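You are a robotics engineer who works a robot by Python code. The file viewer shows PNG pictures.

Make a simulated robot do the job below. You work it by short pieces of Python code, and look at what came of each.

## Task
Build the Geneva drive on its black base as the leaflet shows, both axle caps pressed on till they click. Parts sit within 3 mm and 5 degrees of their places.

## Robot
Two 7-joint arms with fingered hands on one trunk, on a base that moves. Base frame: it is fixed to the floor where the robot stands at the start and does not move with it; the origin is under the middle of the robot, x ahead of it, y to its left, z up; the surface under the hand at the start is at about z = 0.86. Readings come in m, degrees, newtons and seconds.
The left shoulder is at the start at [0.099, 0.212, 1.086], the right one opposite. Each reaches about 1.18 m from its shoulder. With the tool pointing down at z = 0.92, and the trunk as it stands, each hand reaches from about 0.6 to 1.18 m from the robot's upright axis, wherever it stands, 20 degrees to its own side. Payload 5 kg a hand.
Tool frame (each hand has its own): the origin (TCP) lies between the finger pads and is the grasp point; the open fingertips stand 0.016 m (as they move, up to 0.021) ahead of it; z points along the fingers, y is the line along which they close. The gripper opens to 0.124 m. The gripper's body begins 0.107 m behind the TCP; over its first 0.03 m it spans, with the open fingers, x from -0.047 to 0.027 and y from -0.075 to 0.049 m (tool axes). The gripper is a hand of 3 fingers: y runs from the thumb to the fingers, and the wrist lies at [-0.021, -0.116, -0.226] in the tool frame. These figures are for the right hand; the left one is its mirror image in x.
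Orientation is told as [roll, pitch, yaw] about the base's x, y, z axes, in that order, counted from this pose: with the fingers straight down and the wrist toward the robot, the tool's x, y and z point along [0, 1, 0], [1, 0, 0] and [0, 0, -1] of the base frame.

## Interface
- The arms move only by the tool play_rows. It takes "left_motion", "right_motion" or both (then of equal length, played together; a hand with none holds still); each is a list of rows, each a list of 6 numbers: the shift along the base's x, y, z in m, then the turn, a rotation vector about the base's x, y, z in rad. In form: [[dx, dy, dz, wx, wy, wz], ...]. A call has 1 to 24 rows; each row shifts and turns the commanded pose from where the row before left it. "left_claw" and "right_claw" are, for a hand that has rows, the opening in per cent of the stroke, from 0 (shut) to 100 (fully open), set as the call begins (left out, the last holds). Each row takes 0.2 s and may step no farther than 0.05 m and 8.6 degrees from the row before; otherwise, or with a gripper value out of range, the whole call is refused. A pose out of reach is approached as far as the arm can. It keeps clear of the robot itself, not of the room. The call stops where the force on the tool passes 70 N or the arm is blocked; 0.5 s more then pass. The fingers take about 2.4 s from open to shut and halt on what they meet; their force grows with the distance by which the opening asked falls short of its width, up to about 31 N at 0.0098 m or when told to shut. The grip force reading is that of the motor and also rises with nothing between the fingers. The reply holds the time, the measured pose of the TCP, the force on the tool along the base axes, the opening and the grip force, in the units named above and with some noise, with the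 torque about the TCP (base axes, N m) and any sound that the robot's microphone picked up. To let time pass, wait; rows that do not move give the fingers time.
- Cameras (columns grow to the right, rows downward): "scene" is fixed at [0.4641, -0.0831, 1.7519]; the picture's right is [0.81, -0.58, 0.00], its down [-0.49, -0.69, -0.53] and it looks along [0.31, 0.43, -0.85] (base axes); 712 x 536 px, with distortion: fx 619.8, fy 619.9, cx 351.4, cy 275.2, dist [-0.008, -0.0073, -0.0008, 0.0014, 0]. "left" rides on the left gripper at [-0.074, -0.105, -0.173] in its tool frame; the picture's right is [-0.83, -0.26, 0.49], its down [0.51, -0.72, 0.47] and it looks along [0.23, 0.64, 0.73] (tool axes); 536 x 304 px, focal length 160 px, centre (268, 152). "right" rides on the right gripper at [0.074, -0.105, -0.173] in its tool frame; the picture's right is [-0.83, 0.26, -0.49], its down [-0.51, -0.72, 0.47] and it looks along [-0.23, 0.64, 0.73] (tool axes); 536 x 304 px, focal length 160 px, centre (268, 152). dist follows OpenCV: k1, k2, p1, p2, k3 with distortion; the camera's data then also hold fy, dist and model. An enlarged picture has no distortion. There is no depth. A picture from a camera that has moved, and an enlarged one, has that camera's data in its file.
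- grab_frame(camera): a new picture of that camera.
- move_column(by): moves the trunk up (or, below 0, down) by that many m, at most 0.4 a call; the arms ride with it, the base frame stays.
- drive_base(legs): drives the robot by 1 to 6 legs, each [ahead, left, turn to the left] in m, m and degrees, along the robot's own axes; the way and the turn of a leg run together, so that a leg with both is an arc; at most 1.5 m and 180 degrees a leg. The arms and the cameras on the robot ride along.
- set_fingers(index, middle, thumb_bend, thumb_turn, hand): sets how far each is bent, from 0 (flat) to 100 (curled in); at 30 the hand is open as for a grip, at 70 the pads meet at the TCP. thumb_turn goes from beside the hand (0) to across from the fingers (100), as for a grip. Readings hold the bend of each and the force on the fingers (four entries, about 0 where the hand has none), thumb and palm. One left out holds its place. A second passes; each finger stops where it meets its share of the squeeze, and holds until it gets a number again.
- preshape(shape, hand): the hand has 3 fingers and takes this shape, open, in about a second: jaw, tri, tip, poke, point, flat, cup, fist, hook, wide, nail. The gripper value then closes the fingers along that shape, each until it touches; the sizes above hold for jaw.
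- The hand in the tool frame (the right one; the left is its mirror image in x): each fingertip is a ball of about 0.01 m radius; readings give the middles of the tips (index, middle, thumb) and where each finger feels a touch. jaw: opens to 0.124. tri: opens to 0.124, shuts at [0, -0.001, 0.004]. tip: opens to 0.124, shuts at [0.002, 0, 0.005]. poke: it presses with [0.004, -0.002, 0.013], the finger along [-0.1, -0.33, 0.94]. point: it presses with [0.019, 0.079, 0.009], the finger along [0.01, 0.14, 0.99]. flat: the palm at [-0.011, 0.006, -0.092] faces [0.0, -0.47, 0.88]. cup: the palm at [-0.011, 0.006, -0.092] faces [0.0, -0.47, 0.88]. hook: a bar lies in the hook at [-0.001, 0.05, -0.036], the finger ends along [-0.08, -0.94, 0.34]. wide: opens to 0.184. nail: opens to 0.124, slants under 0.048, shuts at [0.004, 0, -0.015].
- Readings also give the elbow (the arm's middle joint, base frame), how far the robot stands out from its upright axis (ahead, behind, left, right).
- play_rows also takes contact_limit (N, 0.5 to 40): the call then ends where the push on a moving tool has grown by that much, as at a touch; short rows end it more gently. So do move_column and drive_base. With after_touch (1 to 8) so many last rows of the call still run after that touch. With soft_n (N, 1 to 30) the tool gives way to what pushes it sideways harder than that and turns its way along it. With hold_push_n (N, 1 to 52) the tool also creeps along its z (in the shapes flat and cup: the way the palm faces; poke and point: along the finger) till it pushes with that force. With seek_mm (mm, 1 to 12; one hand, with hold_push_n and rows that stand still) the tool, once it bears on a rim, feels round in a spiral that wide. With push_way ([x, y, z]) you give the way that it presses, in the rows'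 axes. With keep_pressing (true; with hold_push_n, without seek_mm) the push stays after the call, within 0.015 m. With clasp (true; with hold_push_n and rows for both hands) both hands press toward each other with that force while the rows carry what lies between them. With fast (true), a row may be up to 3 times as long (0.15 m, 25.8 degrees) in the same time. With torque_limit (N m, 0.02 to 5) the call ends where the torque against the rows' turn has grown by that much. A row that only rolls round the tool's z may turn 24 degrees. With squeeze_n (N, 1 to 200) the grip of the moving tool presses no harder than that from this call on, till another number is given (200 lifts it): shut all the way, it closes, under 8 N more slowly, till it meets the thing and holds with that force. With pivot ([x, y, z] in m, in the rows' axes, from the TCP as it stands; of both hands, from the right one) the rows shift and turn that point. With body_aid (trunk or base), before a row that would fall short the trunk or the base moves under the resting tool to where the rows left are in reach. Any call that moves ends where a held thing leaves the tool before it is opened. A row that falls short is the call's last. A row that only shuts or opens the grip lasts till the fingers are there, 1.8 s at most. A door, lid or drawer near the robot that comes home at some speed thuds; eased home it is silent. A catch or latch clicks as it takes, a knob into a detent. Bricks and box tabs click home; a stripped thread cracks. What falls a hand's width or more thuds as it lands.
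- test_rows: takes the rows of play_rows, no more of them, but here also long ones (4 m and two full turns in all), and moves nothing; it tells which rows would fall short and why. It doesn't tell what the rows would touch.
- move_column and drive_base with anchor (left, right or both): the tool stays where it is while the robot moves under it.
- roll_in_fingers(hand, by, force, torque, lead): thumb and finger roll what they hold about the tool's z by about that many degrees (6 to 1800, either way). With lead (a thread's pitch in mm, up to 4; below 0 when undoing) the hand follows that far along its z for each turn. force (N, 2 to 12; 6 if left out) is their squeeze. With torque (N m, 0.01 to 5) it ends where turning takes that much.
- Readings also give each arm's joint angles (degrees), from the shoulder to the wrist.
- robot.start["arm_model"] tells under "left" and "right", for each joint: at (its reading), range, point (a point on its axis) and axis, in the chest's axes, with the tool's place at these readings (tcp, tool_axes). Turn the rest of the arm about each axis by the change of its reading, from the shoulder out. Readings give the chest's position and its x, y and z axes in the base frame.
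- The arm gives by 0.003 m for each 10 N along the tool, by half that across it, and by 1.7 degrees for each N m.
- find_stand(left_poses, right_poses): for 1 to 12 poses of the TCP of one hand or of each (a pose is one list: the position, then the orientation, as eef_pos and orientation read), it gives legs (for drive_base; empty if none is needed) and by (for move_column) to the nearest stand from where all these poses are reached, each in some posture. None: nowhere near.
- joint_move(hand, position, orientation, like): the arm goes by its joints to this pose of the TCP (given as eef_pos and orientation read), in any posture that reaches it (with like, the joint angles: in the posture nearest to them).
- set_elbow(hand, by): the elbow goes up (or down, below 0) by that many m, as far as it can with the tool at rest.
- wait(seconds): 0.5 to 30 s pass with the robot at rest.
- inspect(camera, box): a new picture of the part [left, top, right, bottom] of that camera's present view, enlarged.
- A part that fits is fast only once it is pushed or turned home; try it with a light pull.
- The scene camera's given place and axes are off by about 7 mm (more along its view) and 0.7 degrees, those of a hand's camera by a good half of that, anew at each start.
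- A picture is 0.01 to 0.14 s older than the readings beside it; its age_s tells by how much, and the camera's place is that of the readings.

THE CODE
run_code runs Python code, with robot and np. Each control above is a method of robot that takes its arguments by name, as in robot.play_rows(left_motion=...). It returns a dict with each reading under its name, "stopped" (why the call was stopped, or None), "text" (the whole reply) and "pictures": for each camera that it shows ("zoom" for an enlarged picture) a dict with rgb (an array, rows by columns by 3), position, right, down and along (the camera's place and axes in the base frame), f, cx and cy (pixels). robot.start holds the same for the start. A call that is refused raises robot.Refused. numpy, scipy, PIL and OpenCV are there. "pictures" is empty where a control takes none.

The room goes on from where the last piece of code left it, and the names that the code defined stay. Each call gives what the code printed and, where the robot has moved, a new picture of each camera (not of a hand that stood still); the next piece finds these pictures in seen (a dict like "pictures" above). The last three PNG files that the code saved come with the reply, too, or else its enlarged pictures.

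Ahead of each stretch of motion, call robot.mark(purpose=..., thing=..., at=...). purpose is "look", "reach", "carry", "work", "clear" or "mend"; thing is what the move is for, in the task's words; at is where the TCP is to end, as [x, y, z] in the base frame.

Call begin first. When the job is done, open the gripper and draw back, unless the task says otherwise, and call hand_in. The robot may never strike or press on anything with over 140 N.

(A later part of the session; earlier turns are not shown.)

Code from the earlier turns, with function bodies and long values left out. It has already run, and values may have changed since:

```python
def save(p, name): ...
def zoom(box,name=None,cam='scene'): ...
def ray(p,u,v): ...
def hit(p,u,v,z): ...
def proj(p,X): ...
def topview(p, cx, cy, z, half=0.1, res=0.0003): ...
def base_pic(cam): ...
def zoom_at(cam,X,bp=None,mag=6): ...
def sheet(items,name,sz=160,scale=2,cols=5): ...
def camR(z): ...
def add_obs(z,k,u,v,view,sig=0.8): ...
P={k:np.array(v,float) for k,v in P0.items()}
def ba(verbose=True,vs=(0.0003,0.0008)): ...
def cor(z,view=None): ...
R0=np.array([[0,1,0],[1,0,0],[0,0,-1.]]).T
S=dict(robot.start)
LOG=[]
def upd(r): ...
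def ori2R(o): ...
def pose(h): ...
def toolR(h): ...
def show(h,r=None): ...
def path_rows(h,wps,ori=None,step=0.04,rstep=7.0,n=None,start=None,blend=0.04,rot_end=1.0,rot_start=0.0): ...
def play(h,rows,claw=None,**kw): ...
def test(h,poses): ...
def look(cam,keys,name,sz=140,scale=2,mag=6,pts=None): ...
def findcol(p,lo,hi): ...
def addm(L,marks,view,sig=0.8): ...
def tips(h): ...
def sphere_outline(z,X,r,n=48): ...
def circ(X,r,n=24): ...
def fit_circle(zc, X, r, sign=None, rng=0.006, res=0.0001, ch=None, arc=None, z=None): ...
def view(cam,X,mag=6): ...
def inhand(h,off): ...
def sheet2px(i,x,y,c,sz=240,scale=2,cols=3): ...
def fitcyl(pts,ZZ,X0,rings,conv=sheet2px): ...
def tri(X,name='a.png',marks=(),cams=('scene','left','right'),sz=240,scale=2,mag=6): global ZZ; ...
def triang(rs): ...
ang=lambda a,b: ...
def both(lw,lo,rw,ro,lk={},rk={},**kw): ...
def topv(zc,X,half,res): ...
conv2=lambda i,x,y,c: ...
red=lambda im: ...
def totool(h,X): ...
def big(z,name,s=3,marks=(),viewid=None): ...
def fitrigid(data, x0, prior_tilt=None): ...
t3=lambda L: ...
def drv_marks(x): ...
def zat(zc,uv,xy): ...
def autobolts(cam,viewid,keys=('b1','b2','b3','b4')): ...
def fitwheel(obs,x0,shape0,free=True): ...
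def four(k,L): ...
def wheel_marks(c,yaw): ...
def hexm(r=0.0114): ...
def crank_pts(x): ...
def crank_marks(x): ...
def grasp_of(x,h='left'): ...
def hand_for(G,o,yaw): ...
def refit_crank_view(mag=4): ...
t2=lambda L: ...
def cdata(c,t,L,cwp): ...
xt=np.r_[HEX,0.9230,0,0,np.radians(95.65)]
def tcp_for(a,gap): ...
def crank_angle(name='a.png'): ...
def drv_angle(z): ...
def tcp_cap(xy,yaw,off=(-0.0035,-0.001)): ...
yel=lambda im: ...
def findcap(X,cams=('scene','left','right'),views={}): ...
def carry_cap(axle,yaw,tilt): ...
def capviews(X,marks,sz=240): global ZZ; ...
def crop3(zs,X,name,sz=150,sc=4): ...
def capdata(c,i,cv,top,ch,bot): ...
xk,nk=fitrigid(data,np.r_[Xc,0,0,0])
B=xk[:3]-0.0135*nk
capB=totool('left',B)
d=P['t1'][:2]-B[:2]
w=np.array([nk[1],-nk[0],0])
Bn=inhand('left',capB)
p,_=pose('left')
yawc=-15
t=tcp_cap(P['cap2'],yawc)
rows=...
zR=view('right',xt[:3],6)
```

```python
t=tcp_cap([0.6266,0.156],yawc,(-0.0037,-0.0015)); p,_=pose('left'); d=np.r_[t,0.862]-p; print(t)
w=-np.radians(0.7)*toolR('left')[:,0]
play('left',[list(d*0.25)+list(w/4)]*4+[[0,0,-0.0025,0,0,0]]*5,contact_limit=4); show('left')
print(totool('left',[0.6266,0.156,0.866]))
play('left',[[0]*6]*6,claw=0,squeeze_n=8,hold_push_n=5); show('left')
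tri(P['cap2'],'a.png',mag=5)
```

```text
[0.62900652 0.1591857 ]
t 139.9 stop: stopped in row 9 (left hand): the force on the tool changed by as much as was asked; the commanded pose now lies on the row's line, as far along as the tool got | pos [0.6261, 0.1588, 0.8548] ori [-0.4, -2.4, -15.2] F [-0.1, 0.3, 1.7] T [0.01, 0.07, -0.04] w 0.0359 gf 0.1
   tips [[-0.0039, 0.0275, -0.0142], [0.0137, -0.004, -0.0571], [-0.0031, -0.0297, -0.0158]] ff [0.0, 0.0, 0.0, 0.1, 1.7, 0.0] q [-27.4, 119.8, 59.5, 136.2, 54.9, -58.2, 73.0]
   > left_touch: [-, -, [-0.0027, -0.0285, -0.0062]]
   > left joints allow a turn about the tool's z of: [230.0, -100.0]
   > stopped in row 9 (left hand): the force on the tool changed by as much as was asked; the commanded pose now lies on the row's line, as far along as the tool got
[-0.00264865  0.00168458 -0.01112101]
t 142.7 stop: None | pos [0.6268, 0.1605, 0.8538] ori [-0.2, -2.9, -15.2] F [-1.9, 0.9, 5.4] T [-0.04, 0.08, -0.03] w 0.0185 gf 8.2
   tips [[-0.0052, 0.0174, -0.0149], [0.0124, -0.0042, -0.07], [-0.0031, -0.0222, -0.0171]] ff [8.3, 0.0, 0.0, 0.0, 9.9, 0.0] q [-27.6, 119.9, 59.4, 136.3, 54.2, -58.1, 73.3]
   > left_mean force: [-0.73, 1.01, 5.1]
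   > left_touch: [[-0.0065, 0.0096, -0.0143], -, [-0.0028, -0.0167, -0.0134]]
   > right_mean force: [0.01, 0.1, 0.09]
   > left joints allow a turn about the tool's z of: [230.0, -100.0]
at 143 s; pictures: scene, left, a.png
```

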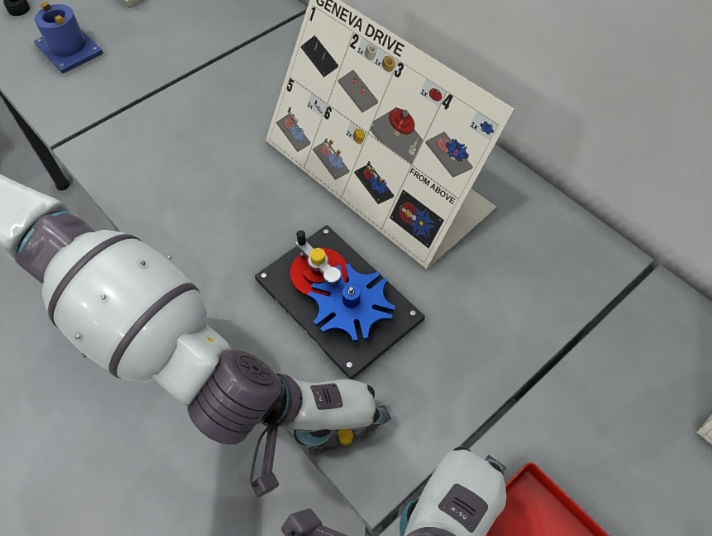

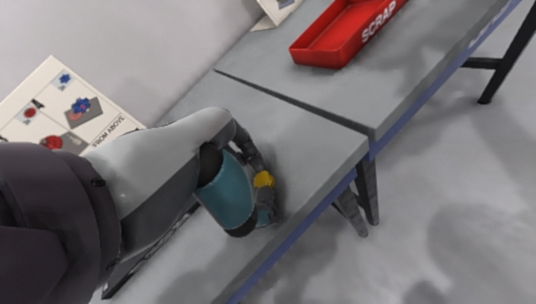

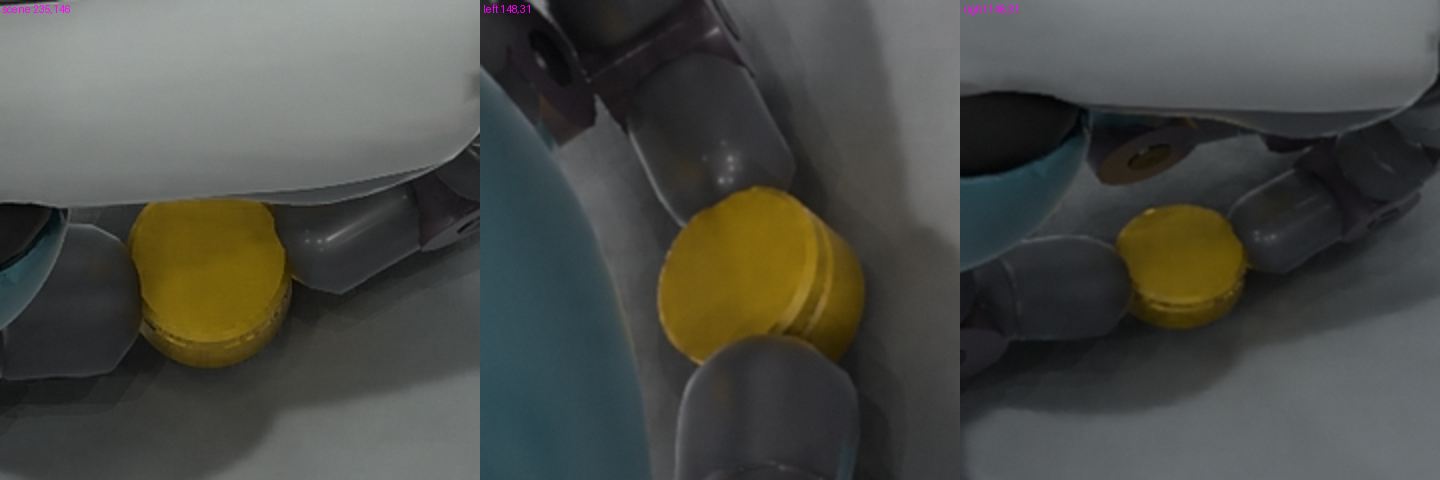

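```python
robot.mark(purpose='carry',thing='second axle cap',at=[0.752,0.324,0.922])
cap_t=np.array([-0.0025,-0.0022,-0.016])
p,r=pose('left'); ori=[-0.2,-2.6,0]; off=(ori2R(ori).as_matrix()@R0)@cap_t
tgt=np.r_[P['t2'][:2]-off[:2],0.9365]
up=[[0,0,0.006,0,0,0],[0,0,0.008,0,0,0],[0,0,0.008,0,0,0]]
rows=path_rows('left',[[p[0],p[1],0.962],[tgt[0],tgt[1],0.962],tgt],ori=ori,start=(p+[0,0,.022-0.002],r),step=0.03,blend=0.05,rot_start=0.1,rot_end=0.9)
play('left',up+rows.tolist()+[[0]*6]); show('left')
Xc=inhand('left',cap_t); print(Xc)
zS=view('scene',Xc-[0,0,.012],6); zL=view('left',Xc-[0,0,.012],6); zR=view('right',Xc-[0,0,.012],6)
cv=crop3([zS,zL,zR],Xc-[0.0,0,.010],'a.png')
autobolts('left','left7'); autobolts('right','right7'); ba(False,vs=(0.0008,0.001))
big(zR,'b.png',2,[circ(np.r_[P['t2'][:2],0.9245],0.005,12),circ(np.r_[P['t2'][:2],0.9225],0.014,24)],'right7')
```

```text
t 146.1 stop: None | pos [0.753, 0.323, 0.9375] ori [-0.1, -2.6, -0.1] F [-0.9, -0.7, 0.2] T [0.02, 0.03, 0.02] w 0.0175 gf 8.3
   tips [[-0.0044, 0.0169, -0.0146], [0.0124, -0.0042, -0.07], [-0.0031, -0.0222, -0.0171]] ff [5.8, 0.0, 0.0, 0.1, 5.9, 0.0] q [-20.0, 113.8, 59.4, 116.0, 70.0, -59.2, 56.1]
   > left_touch: [[-0.0052, 0.0099, -0.0154], -, [-0.0027, -0.0133, -0.0158]]
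   > left joints allow a turn about the tool's z of: [210.0, -130.0]
[0.75007195 0.32053304 0.95338807]
left [('b2', array([-0.3, -1.5]), 65), ('b3', array([-0. , -1.5]), 60), ('b4', array([ 0.2, -1.5]), 61)]
right [('b2', array([ 0.3, -0.9]), 67), ('b3', array([ 0.5, -1.1]), 63), ('b4', array([ 0.6, -1.6]), 64)]
at 146 s; pictures: scene, left, a.png, b.png
```

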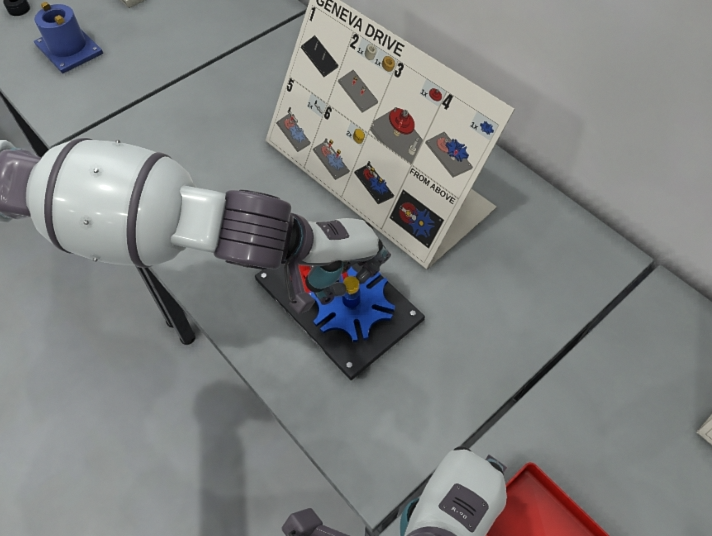

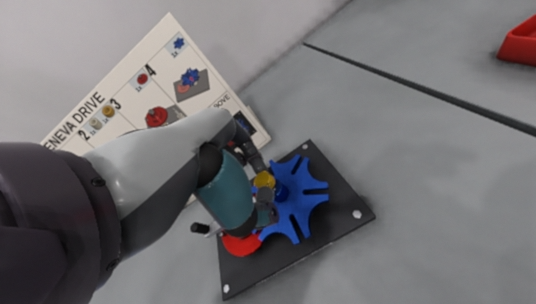

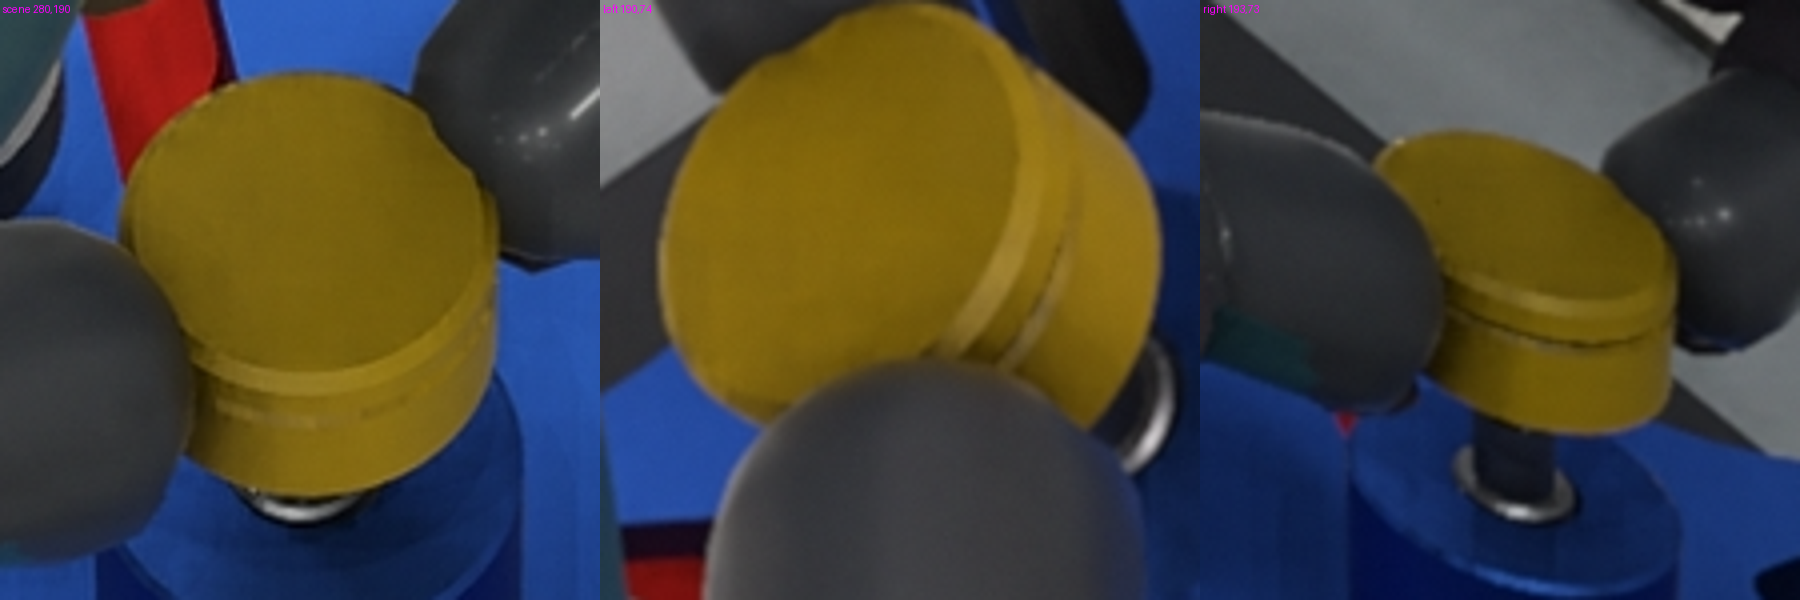

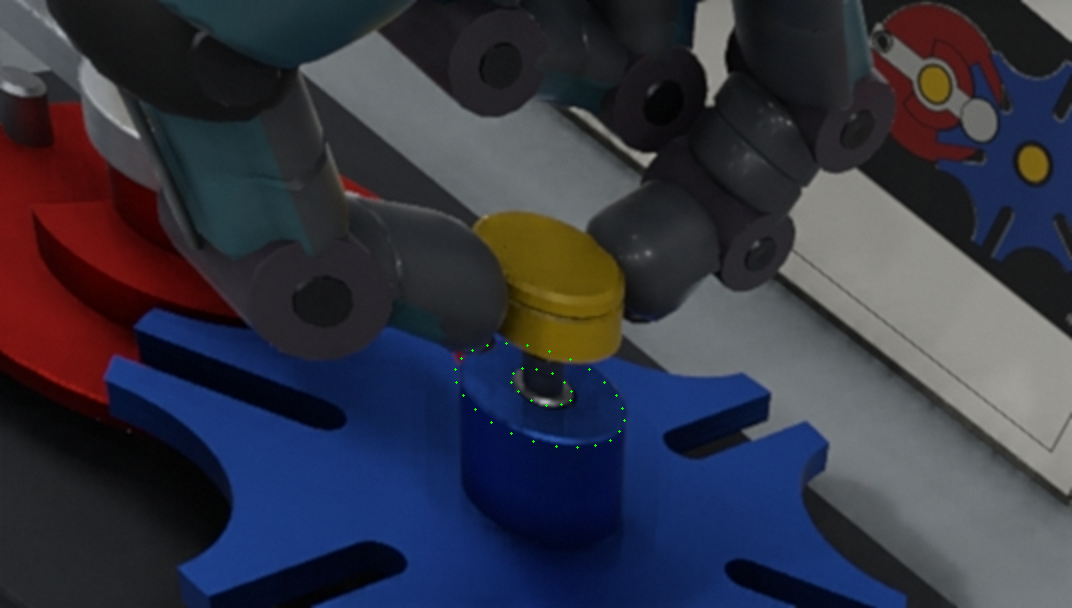

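```python
cS,cL,cR=cor(zS),cor(zL,'left7'),cor(zR,'right7')
data=capdata(cS,0,cv,[(230,352),(300,371),(380,358),(445,315),(482,240),(133,235),(150,160),(220,95),(320,76),(390,92)],[(121,215),(220,374),(300,393),(380,382),(460,330)],[(190,458),(250,488),(320,496),(400,475),(470,415)])
data+=capdata(cL,1,cv,[(945,335),(995,255),(1018,170),(1003,85),(950,20),(668,260),(685,165),(730,95),(720,385)],[(965,352),(1020,270),(1045,180),(1035,90)],[(1092,428),(1135,360),(1160,270),(1152,190)])
data+=capdata(cR,2,cv,[(1450,255),(1520,287),(1600,298),(1650,280),(1400,145),(1460,132),(1540,146),(1600,178)],[(1450,275),(1520,305),(1600,316),(1665,295)],[(1430,380),(1490,417),(1570,434),(1640,425)])
xk,nk=fitrigid(data,np.r_[Xc,0,0,0]); print('bottom',xk[:3]-0.0135*nk,P['t2'])
fitrigid(data[:3]+data[6:],xk); fitrigid(data[3:],xk)
```

```text
origin [0.7498 0.3191 0.9548] n [0.011 0.037 0.999] yaw 0.0 rms 0.19
bottom [0.74967905 0.31861151 0.94127588] [0.75006219 0.32030417 0.93406457]
origin [0.75   0.3193 0.9546] n [0.017 0.037 0.999] yaw 0.0 rms 0.16
origin [0.7495 0.3188 0.9551] n [0.009 0.039 0.999] yaw 0.0 rms 0.15
at 146 s; pictures: none, as the robot has not moved
```

```python
p,_=pose('left'); B=xk[:3]-0.0135*nk; capB=totool('left',B); d=P['t2'][:2]-B[:2]; w=np.array([nk[1],-nk[0],0])
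play('left',[[d[0]*f,d[1]*f,z,*(w*f)] for f,z in zip((.35,.4,.25),(-0.0015,-0.002,-0.002))]+[[0]*6],pivot=list(B-p)); show('left')
Bn=inhand('left',capB); print(Bn)
capviews(Bn,[circ(np.r_[P['t2'][:2],Bn[2]+0.0135],0.0112),circ(np.r_[P['t2'][:2],Bn[2]],0.012),circ(np.r_[P['t2'][:2],0.9225],0.014,24)])
```

```text
t 147.3 stop: None | pos [0.7539, 0.3234, 0.9316] ori [1.8, -3.0, -0.2] F [0.2, 0.5, 0.0] T [-0.01, -0.02, -0.02] w 0.0175 gf 8.5
   tips [[-0.0044, 0.0169, -0.0146], [0.0124, -0.0042, -0.07], [-0.0031, -0.0222, -0.0171]] ff [6.0, 0.0, 0.0, 0.1, 5.9, 0.1] q [-20.1, 114.5, 58.7, 116.6, 67.8, -59.9, 57.1]
   > left_touch: [[-0.0052, 0.0104, -0.0146], -, [-0.003, -0.0123, -0.0171]]
   > left joints allow a turn about the tool's z of: [210.0, -130.0]
[0.75055241 0.31888975 0.93520501]
at 147 s; pictures: scene, left, a.png
```

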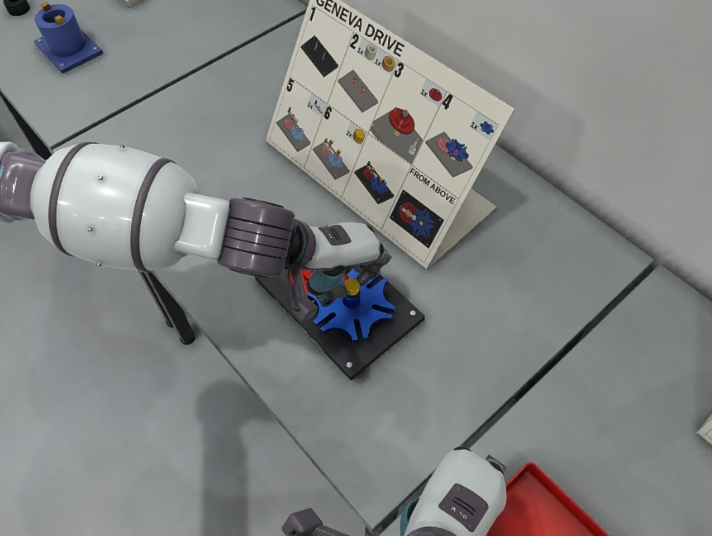

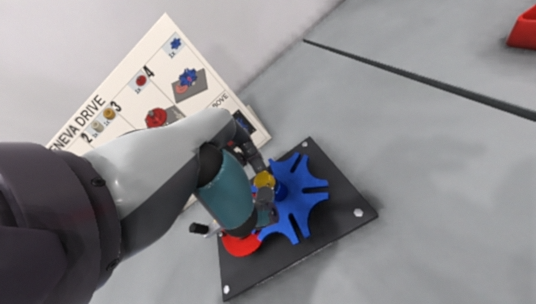

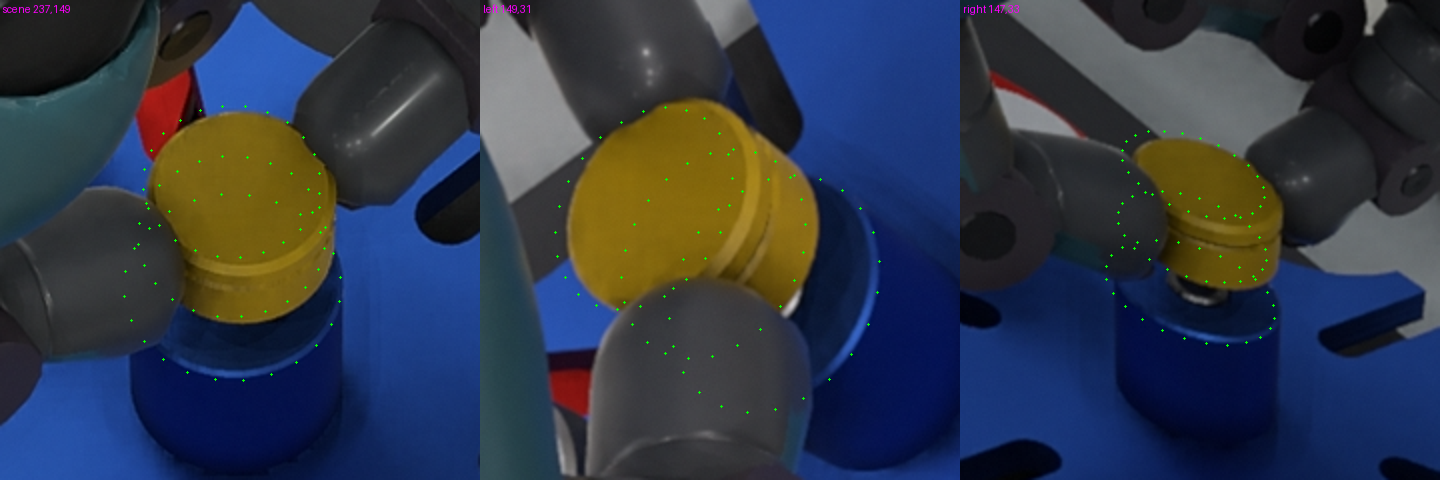

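```python
play('left',[[-0.0003,0.0016,0,0,0,0],[0]*6]+[[0,0,-0.0015,0,0,0]]*8,contact_limit=3); show('left')
Bn=inhand('left',capB); print(Bn)
capviews(Bn+[0,0,.003],[circ(np.r_[P['t2'][:2],0.9405],0.0112),circ(np.r_[P['t2'][:2],0.927],0.012)])
```

```text
t 150.1 stop: stopped in row 10 (left hand): the force on the tool changed by as much as was asked; the commanded pose now lies on the row's line, as far along as the tool got | pos [0.7535, 0.3254, 0.9225] ori [1.8, -3.0, -0.2] F [0.0, 0.6, 1.2] T [0.0, 0.02, 0.01] w 0.0181 gf 7.7
   tips [[-0.0056, 0.0171, -0.0149], [0.0134, -0.0037, -0.0708], [-0.0036, -0.0223, -0.0176]] ff [7.2, 0.0, 0.0, 0.1, 7.0, 0.0] q [-20.5, 114.3, 58.1, 116.7, 66.8, -59.1, 57.6]
   > left_touch: [[-0.005, 0.0107, -0.0144], -, [-0.003, -0.013, -0.0175]]
   > left joints allow a turn about the tool's z of: [210.0, -130.0]
   > stopped in row 10 (left hand): the force on the tool changed by as much as was asked; the commanded pose now lies on the row's line, as far along as the tool got
[0.75015241 0.32088975 0.92610501]
at 150 s; pictures: scene, left, a.png
```

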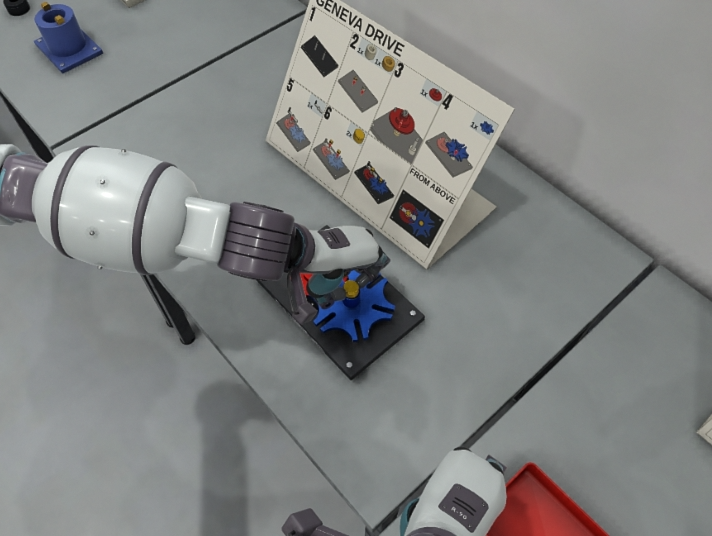

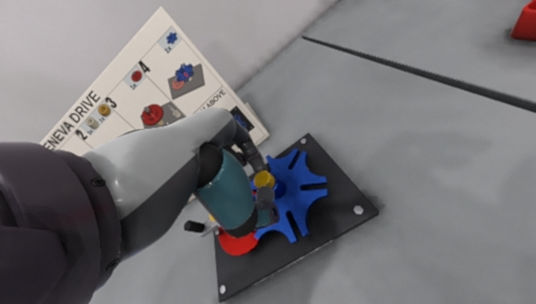

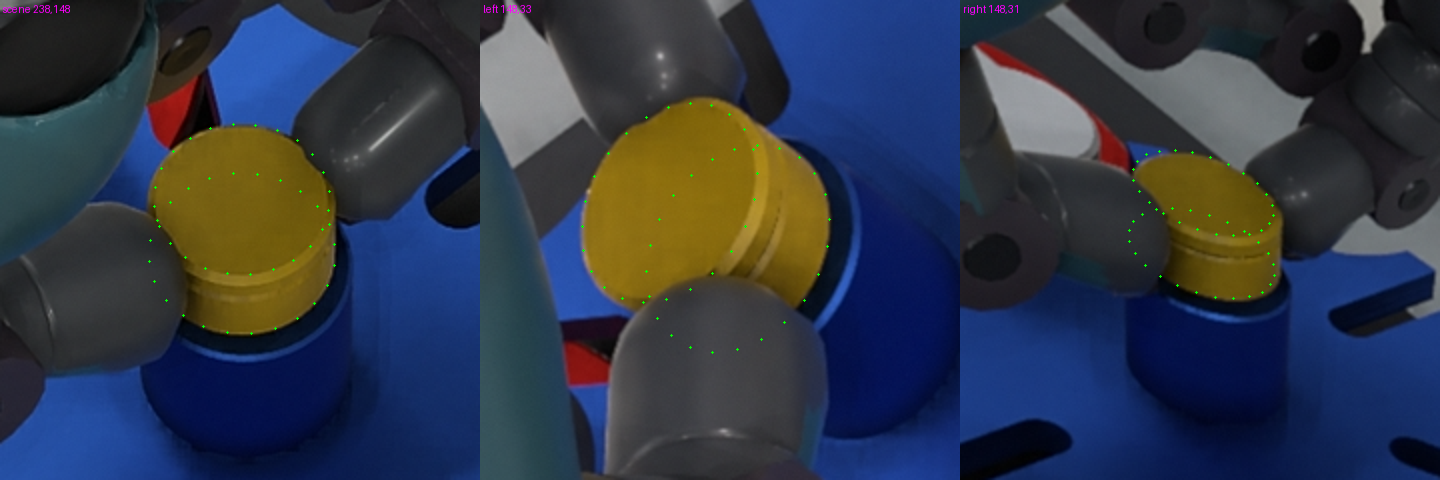

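```python
robot.mark(purpose='clear',thing='second axle cap',at=[0.752,0.324,0.975])
play('left',[[0]*6],claw=29)
po=[-2,-10,0]
def tcp_poke(axle,z): return np.r_[P[axle][:2],z]-(ori2R(po).as_matrix()@R0)@np.array([-0.004,-0.002,0.013])
p,_=pose('left'); t=tcp_poke('t2',0.962)
play('left',path_rows('left',[[p[0],p[1],0.955],t],po,step=0.02,blend=0.01,rot_start=0.45)); show('left')
robot.mark(purpose='work',thing='second axle cap',at=list(tcp_poke('t2',0.938)))
upd(robot.preshape(shape='poke',hand='left')); show('left')
print(tips('left'))
play('left',path_rows('left',[tcp_poke('t2',0.945)],po,step=0.008).tolist()+[[0]*6]); show('left'); print(tips('left'))
capviews(np.r_[P['t2'][:2],0.945],[np.r_[P['t2'][:2],0.9405],tips('left')[0],np.r_[P['t2'][:2],tips('left')[0][2]]])
```

```text
t 152.7 stop: None | pos [0.7512, 0.3249, 0.9765] ori [-1.6, -10.1, 0.3] F [0.4, -0.3, -0.3] T [-0.06, 0.0, 0.0] w 0.0373 gf 0.1
   tips [[-0.0034, 0.0283, -0.0154], [0.0134, -0.0044, -0.0569], [-0.0032, -0.0296, -0.017]] ff [0.0, 0.0, 0.1, 0.0, 0.0, 0.1] q [-16.7, 110.5, 59.6, 119.7, 64.8, -57.2, 59.5]
   > left joints allow a turn about the tool's z of: [210.0, -120.0]
t 154.3 stop: None | pos [0.7508, 0.3253, 0.9763] ori [-1.6, -10.1, 0.3] F [0.1, 0.4, 0.6] T [0.0, 0.01, -0.03] w 0.0001 gf 0.1
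   tips [[-0.004, 0.006, 0.0051], [0.0129, -0.0045, -0.0507], [-0.0128, -0.001, -0.0456]] ff [0.1, 0.1, 0.0, 0.0, 0.1, 0.0] q [-16.7, 110.4, 59.5, 119.7, 64.8, -57.2, 59.4]
[array([0.75760304, 0.32119472, 0.97244315]), array([0.73747053, 0.339541  , 1.02505109]), array([0.74181967, 0.31373104, 1.02135233])]
t 155.4 stop: None | pos [0.7484, 0.3239, 0.9568] ori [-2.5, -10.1, -0.1] F [0.6, 0.5, 0.2] T [-0.05, 0.01, 0.03] w 0.0001 gf 0.0
   tips [[-0.0048, 0.0008, 0.0044], [0.0125, -0.0042, -0.0555], [-0.009, -0.0051, -0.0506]] ff [0.0, 0.0, 0.1, 0.0, 0.1, 0.1] q [-17.9, 109.8, 58.5, 120.3, 63.0, -55.2, 60.5]
   > left joints allow a turn about the tool's z of: [210.0, -120.0]
[array([0.74991306, 0.31890999, 0.95281873]), array([0.73466316, 0.33883298, 1.01011459]), array([0.73443326, 0.31714007, 1.00606057])]
at 155 s; pictures: scene, left, a.png
```

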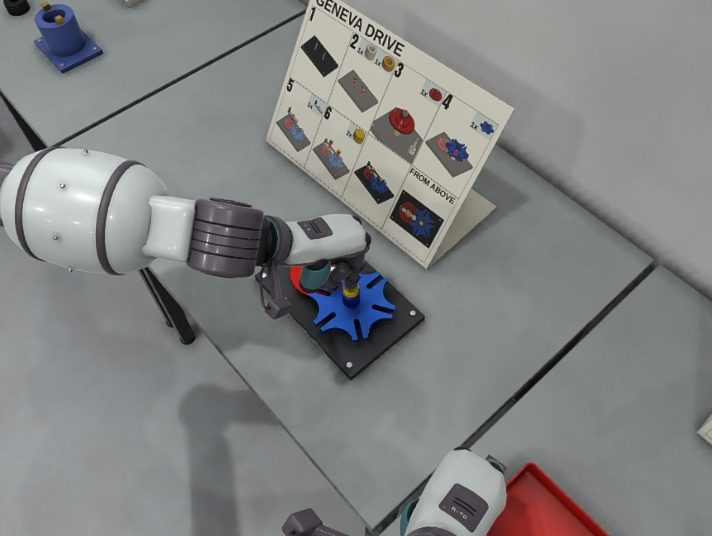

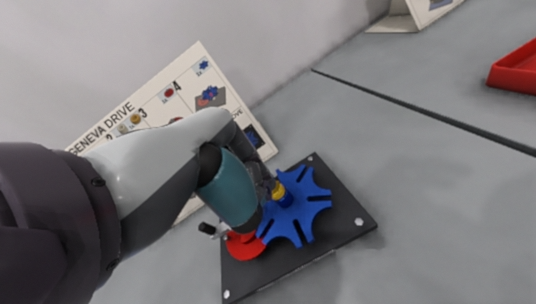

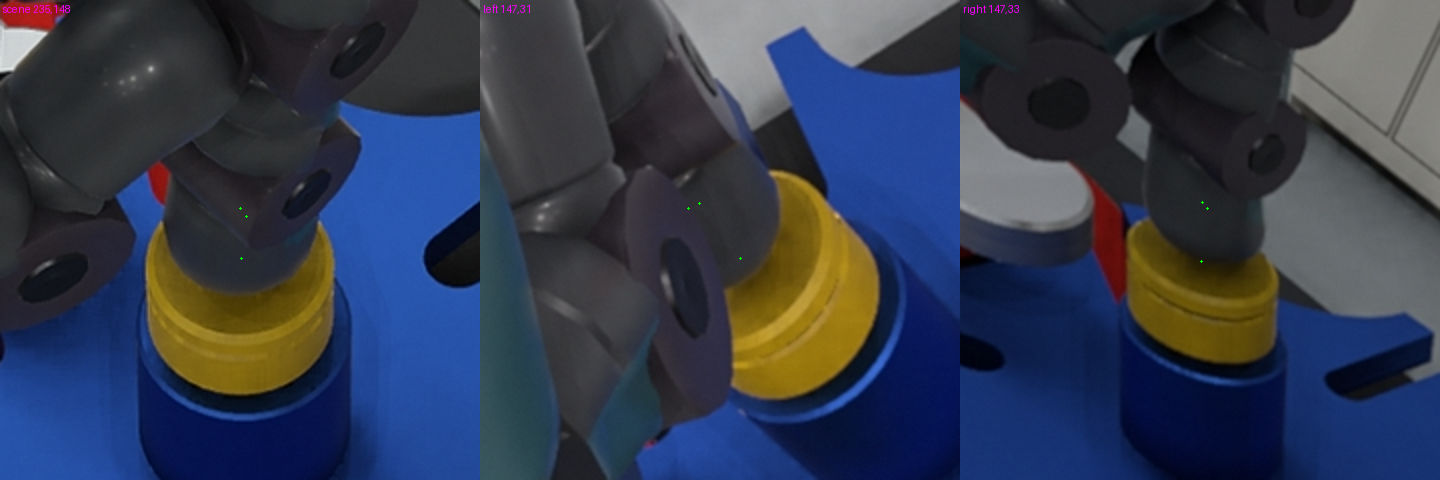

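```python
play('left',[[-0.0005,0.001,-0.0015,0,0,0]]+[[0,0,-0.0015,0,0,0]]*11,contact_limit=25); show('left'); print(tips('left')[0]); print([l for l in S['text'].split('\n') if 'sound' in l or 'click' in l])
capviews(np.r_[P['t2'][:2],0.935],[circ(np.r_[P['t2'][:2],0.927],0.012)])
```

```text
t 158.7 stop: stopped in row 12 (left hand): the force on the tool changed by as much as was asked; the commanded pose now lies on the row's line, as far along as the tool got | pos [0.7479, 0.3256, 0.9532] ori [-2.8, -11.1, -0.1] F [0.5, 1.4, 3.3] T [-0.01, -0.05, 0.0] w 0.0001 gf 0.1
   tips [[-0.0039, 0.0014, 0.0033], [0.0125, -0.0042, -0.0555], [-0.009, -0.0051, -0.0506]] ff [3.1, 0.1, 0.0, 0.1, 0.0, 0.0] q [-17.9, 109.5, 57.9, 120.6, 61.7, -54.3, 61.3]
   > left_touch: [[-0.0085, 0.0061, 0.014], -, -]
   > left joints allow a turn about the tool's z of: [210.0, -120.0]
   > stopped in row 12 (left hand): the force on the tool changed by as much as was asked; the commanded pose now lies on the row's line, as far along as the tool got
[0.74986461 0.32154002 0.95042208]
[]
at 159 s; pictures: scene, a.png
```

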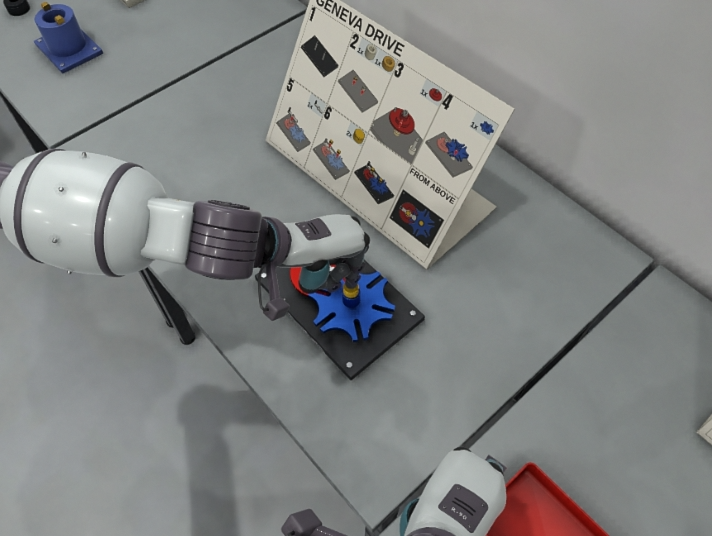

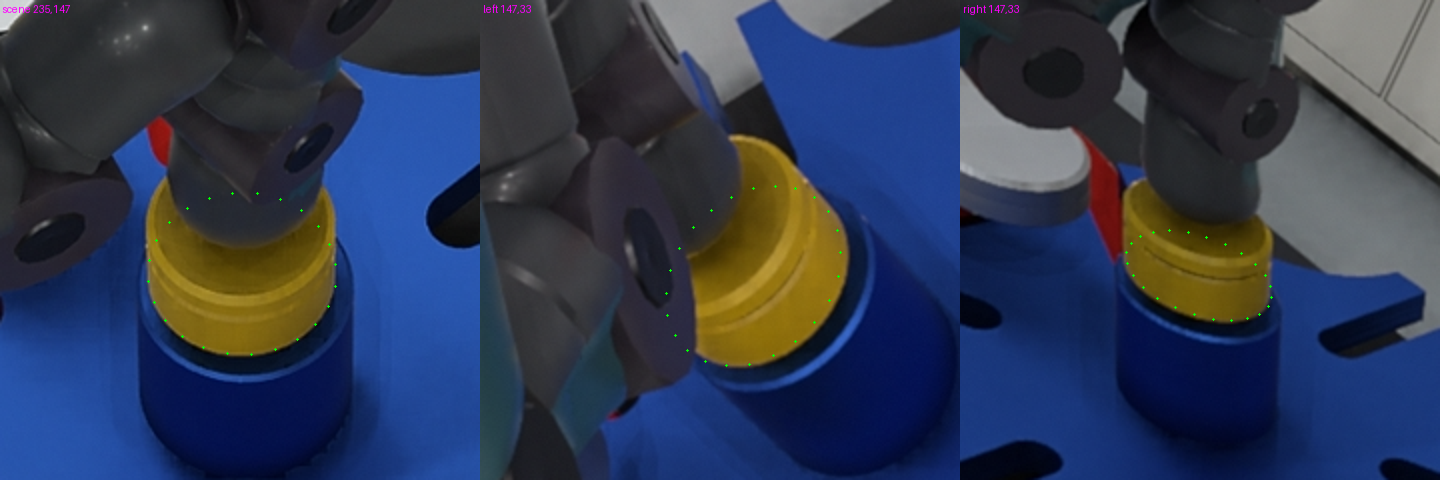

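```python
tp=np.array([-0.0085,0.0061,0.014]); Xt=inhand('left',tp); d=P['t2'][:2]-Xt[:2]; print(Xt,d)
d=d*0.9
play('left',[[0,0,0.0025,0,0,0],[d[0]*.5,d[1]*.5,0.0005,0,0,0],[d[0]*.5,d[1]*.5,0,0,0,0]]+[[0,0,-0.001,0,0,0]]*3); show('left'); print(inhand('left',tp))
play('left',[[0]*6]*10,hold_push_n=36,push_way=[0,0,-1]); show('left'); print(inhand('left',S['left_touch'][0]) if 'left_touch' in S else None)
capviews(np.r_[P['t2'][:2],0.935],[circ(np.r_[P['t2'][:2],0.927],0.012)])
```

```text
[0.75648201 0.31641126 0.94106014] [-0.00641982  0.00389291]
t 160.0 stop: None | pos [0.7433, 0.3269, 0.9566] ori [-2.5, -10.1, -0.1] F [1.0, -0.5, 6.4] T [-0.02, -0.04, 0.03] w 0.0001 gf 0.1
   tips [[-0.0039, 0.0014, 0.0033], [0.0125, -0.0042, -0.0555], [-0.0084, -0.0041, -0.0503]] ff [5.8, 0.1, 0.0, 0.1, 0.0, 0.0] q [-17.1, 109.0, 57.7, 120.9, 63.0, -55.1, 60.3]
   > left_touch: [[-0.008, 0.0059, 0.0147], -, -]
   > left joints allow a turn about the tool's z of: [210.0, -120.0]
[0.75167735 0.31778278 0.94426483]
t 162.2 stop: None | pos [0.7436, 0.3269, 0.9561] ori [-2.8, -11.3, 0.1] F [1.6, 6.2, 34.8] T [-0.23, -0.28, 0.07] w 0.0001 gf 0.1
   tips [[-0.0039, 0.0014, 0.0033], [0.0125, -0.0042, -0.0555], [-0.0084, -0.0041, -0.0503]] ff [35.2, 0.0, 0.0, 0.1, 0.1, 0.0] q [-17.4, 108.6, 57.4, 121.2, 61.1, -54.0, 61.6]
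   > left_mean force: [0.38, 4.29, 30.15]
   > left_touch: [[-0.0075, 0.0044, 0.0151], -, -]
   > right_mean force: [-0.01, 0.26, 0.01]
   > left joints allow a turn about the tool's z of: [210.0, -120.0]
[0.75081252 0.3186839  0.94253183]
at 162 s; pictures: scene, left, a.png
```

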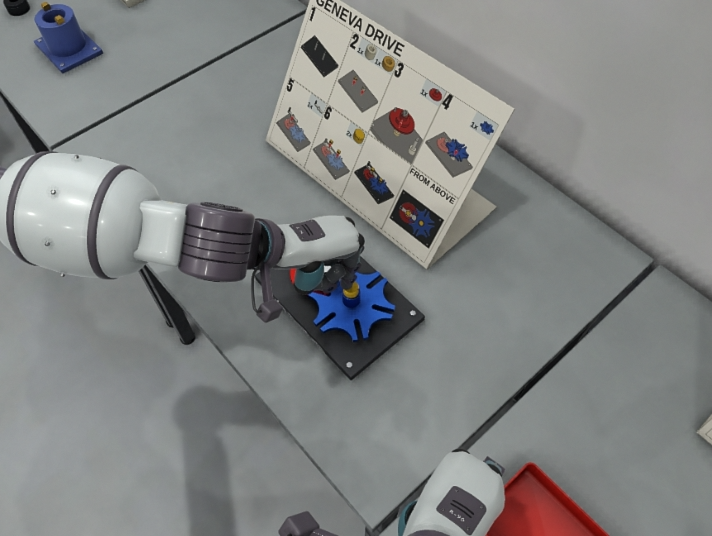

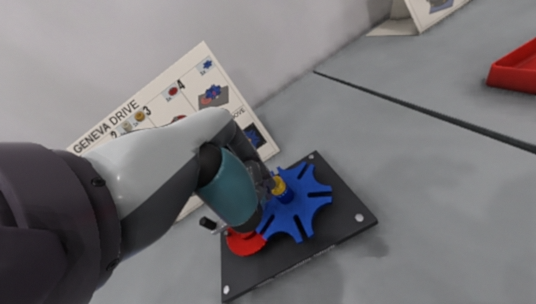

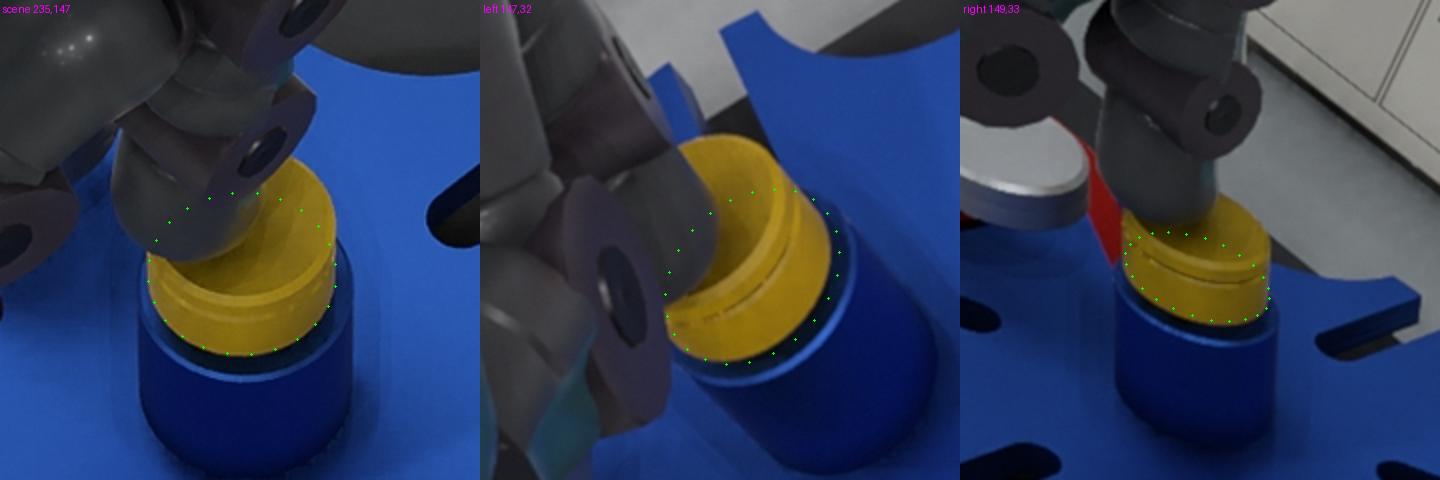

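```python
print(S['text'])
keys=set(); 
for l in LOG: keys|=set(l)
print(keys); print([(l['time'],x) for l in LOG for x in l['text'].split('\n') if any(w in x.lower() for w in('sound','click','heard','thud'))])
z=view('left',np.array([0.92,0.45,0.93]),3); save(z,'a.png')
z=zoom([352,155,398,200]); big(z|{'cam':'scene'},'b.png',2)
bp=base_pic('right'); save(bp,'c.png')
```

```text
time: 162.2
left_eef_pos: [0.7436, 0.3269, 0.9561]
left_orientation: [-2.8, -11.3, 0.1]
left_ft_force: [1.6, 6.2, 34.8]
left_mean force: [0.38, 4.29, 30.15]
left_ft_torque: [-0.23, -0.28, 0.07]
left_gripper_width: 0.0001
left_grip_force: 0.1
left_shape: poke
left_bend: [71.0, 93.0, 100.0, 100.0]
left_finger forces: [35.2, 0.0, 0.0, 0.1, 0.1, 0.0]
left_fingertips: [[-0.0039, 0.0014, 0.0033], [0.0125, -0.0042, -0.0555], [-0.0084, -0.0041, -0.0503]]
left_touch: [[-0.0075, 0.0044, 0.0151], -, -]
left_joint angles: [-17.4, 108.6, 57.4, 121.2, 61.1, -54.0, 61.6]
left_elbow: [0.2569, 0.6524, 1.1729]
right_eef_pos: [0.6178, -0.0271, 1.0606]
right_orientation: [-0.5, -0.3, 14.8]
right_ft_force: [-0.4, -0.1, -0.5]
right_mean force: [-0.01, 0.26, 0.01]
right_ft_torque: [-0.02, 0.03, -0.01]
right_gripper_width: 0.0499
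right_grip_force: 0.0
right_shape: tri
right_bend: [53.0, 53.0, 54.0, 100.0]
right_finger forces: [0.0, 0.1, 0.0, 0.0, 0.2, 0.1]
right_fingertips: [[0.0115, 0.0364, 0.005], [-0.0137, 0.0366, 0.0052], [0.0005, -0.0368, 0.0048]]
right_joint angles: [140.3, 41.8, -76.4, 126.4, 76.8, -90.0, 69.5]
right_elbow: [0.4674, -0.5044, 1.1837]
left joints allow a turn about the tool's z of: [210.0, -120.0]
trunk travel left (down, up): [-0.27, 0.293]
robot x, y, heading: [-0.0011, 0.0014, -0.1]
stands out: [0.79, 0.3, 0.744, 0.589]
chest position: [0.081, -0.0001, 1.0937]
chest axes: [[0.8067, 0.0004, -0.591], [0.0, 1.0, 0.0007], [0.591, -0.0005, 0.8067]]
{'right_fingertips', 'stopped in row 9 (left hand)', 'left_grip_force', 'right_gripper_width', 'chest position', 'stopped', 'stopped in row 15 (left hand)', 'left_ft_torque', 'right_mean force', 'left_eef_pos', 'text', 'stands out', 'left_orientation', 'left_shape', 'left_elbow', 'chest axes', 'left_touch', 'left_ft_force', 'right_ft_torque', 'right_joint angles', 'stopped in row 6 (left hand)', 'right_finger forces', 'left_bend', 'right_eef_pos', 'left_mean force', 'right_bend', 'stopped in row 12 (right hand)', 'right_touch', 'left_fingertips', "left joints allow a turn about the tool's z of", 'time', 'right_shape', 'heard', 'robot x, y, heading', 'stopped in row 8 (left hand)', 'stopped in row 12 (left hand)', 'right_elbow', 'stopped in row 2 (right hand)', 'right_ft_force', 'stopped in row 5 (right hand)', "right joints allow a turn about the tool's z of", 'left_finger forces', 'left_joint angles', 'stopped in row 10 (left hand)', 'trunk travel left (down, up)', 'right_orientation', 'left_gripper_width', 'stopped in row 7 (left hand)', 'right_grip_force'}
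[(151.4, 'heard: snap')]
at 162 s; pictures: a.png, b.png, c.png
```

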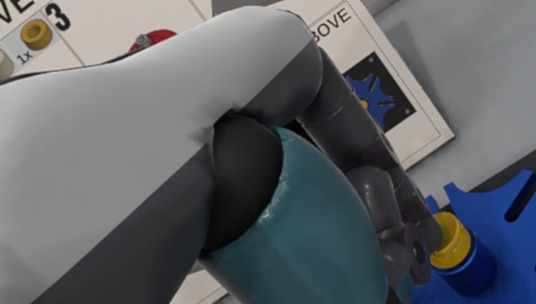

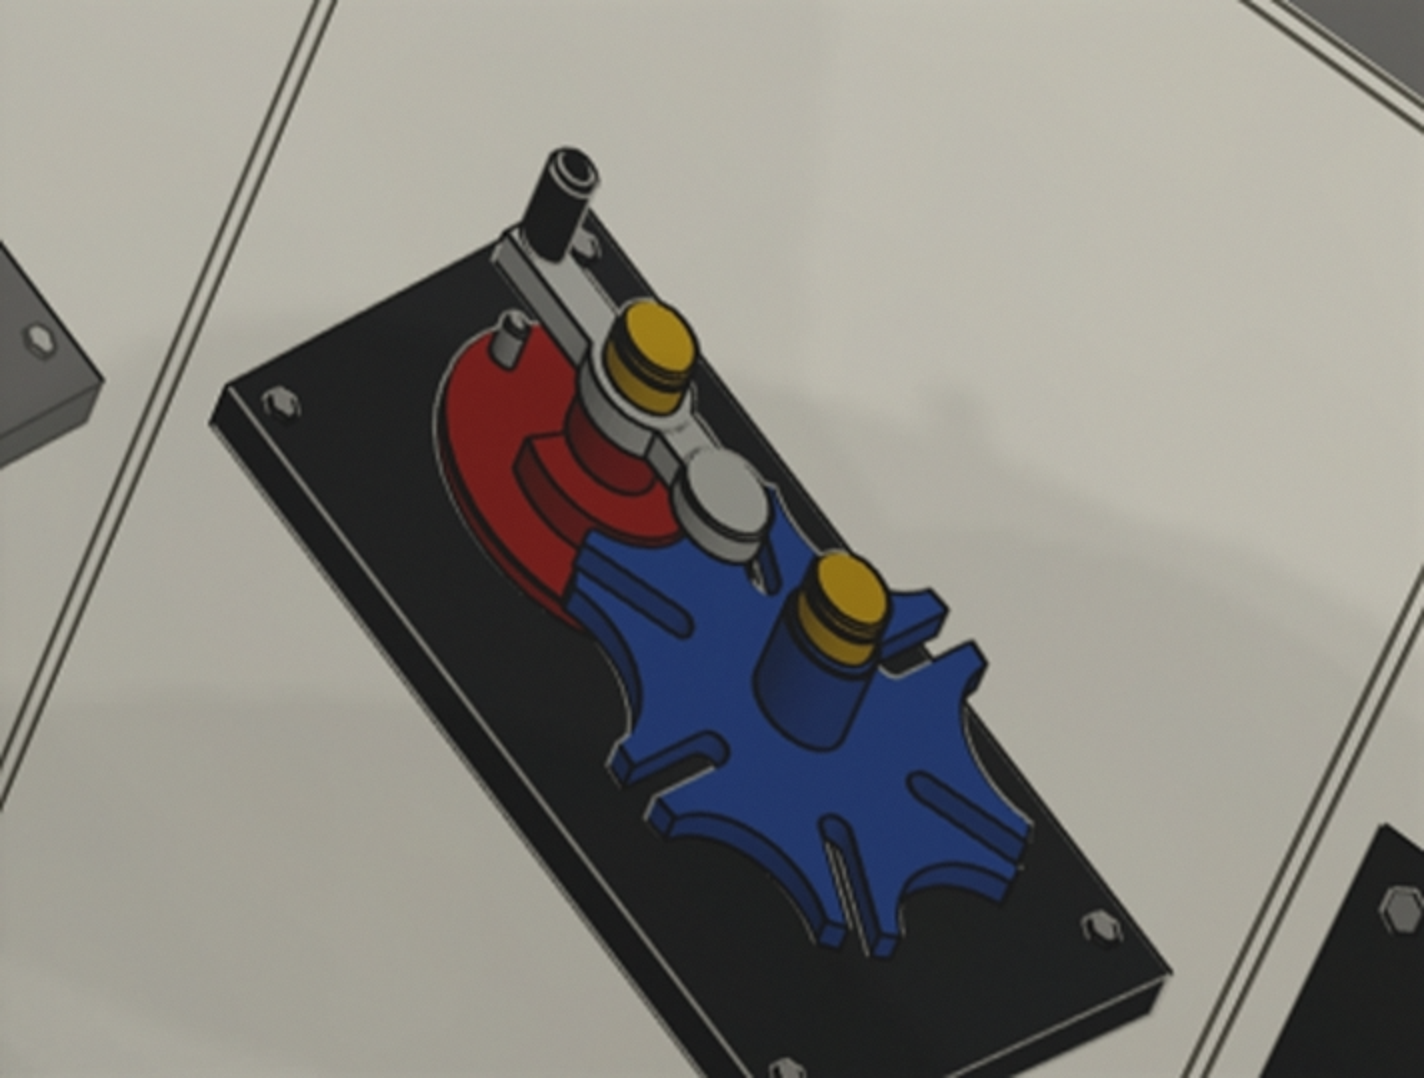

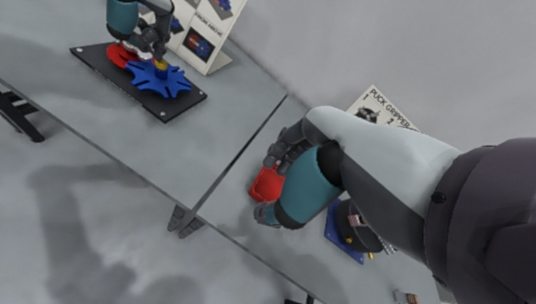

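```python
tp=np.array([-0.0078,0.005,0.0147]); po=[-2.5,-10.1,0]
def tcp_poke(axle,z): return np.r_[P[axle][:2],z]-(ori2R(po).as_matrix()@R0)@tp
robot.mark(purpose='reach',thing='first axle cap',at=list(tcp_poke('t1',0.941)))
p,_=pose('left'); st=(p-[0,0,0.009],ori2R(po)); t=tcp_poke('t1',0.948)
rows=path_rows('left',[[p[0],p[1],0.978],[t[0],t[1],0.978],t],po,start=st,step=0.02,blend=0.015)
play('left',rows.tolist()+[[0]*6]); show('left'); print(inhand('left',tp),P['t1'])
items=[]
for ax in ('t1','t2'):
  for cam,vw in [('scene',None),('left',None),('right','right7')]:
    X=np.r_[P[ax][:2],0.935]; z=view(cam,X,6); zc=cor(z,vw); c=proj(zc,X)-.5
    items.append((cam,z,c,[m for M in [circ(np.r_[P[ax][:2],0.9405],0.0112),circ(np.r_[P[ax][:2],0.927],0.012)] for m in proj(zc,M)-.5]))
sheet(items,'a.png',sz=160,scale=3,cols=3)
```

```text
t 164.5 stop: None | pos [0.732, 0.4078, 0.9538] ori [-2.7, -10.2, 0.0] F [-2.4, 0.7, 7.8] T [-0.1, -0.03, 0.0] w 0.0001 gf 0.1
   tips [[-0.0049, -0.0008, 0.0041], [0.0125, -0.0042, -0.0555], [-0.0084, -0.0041, -0.0503]] ff [8.3, 0.0, 0.1, 0.0, 0.0, 0.0] q [-13.2, 101.0, 54.6, 118.1, 67.5, -53.1, 47.9]
   > left_touch: [[-0.0095, 0.0039, 0.0152], -, -]
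   > left joints allow a turn about the tool's z of: [200.0, -130.0]
   > heard: snap
[0.73945617 0.39931619 0.94059543] [0.74211939 0.3996939  0.93402974]
at 165 s; pictures: scene, left, a.png
```

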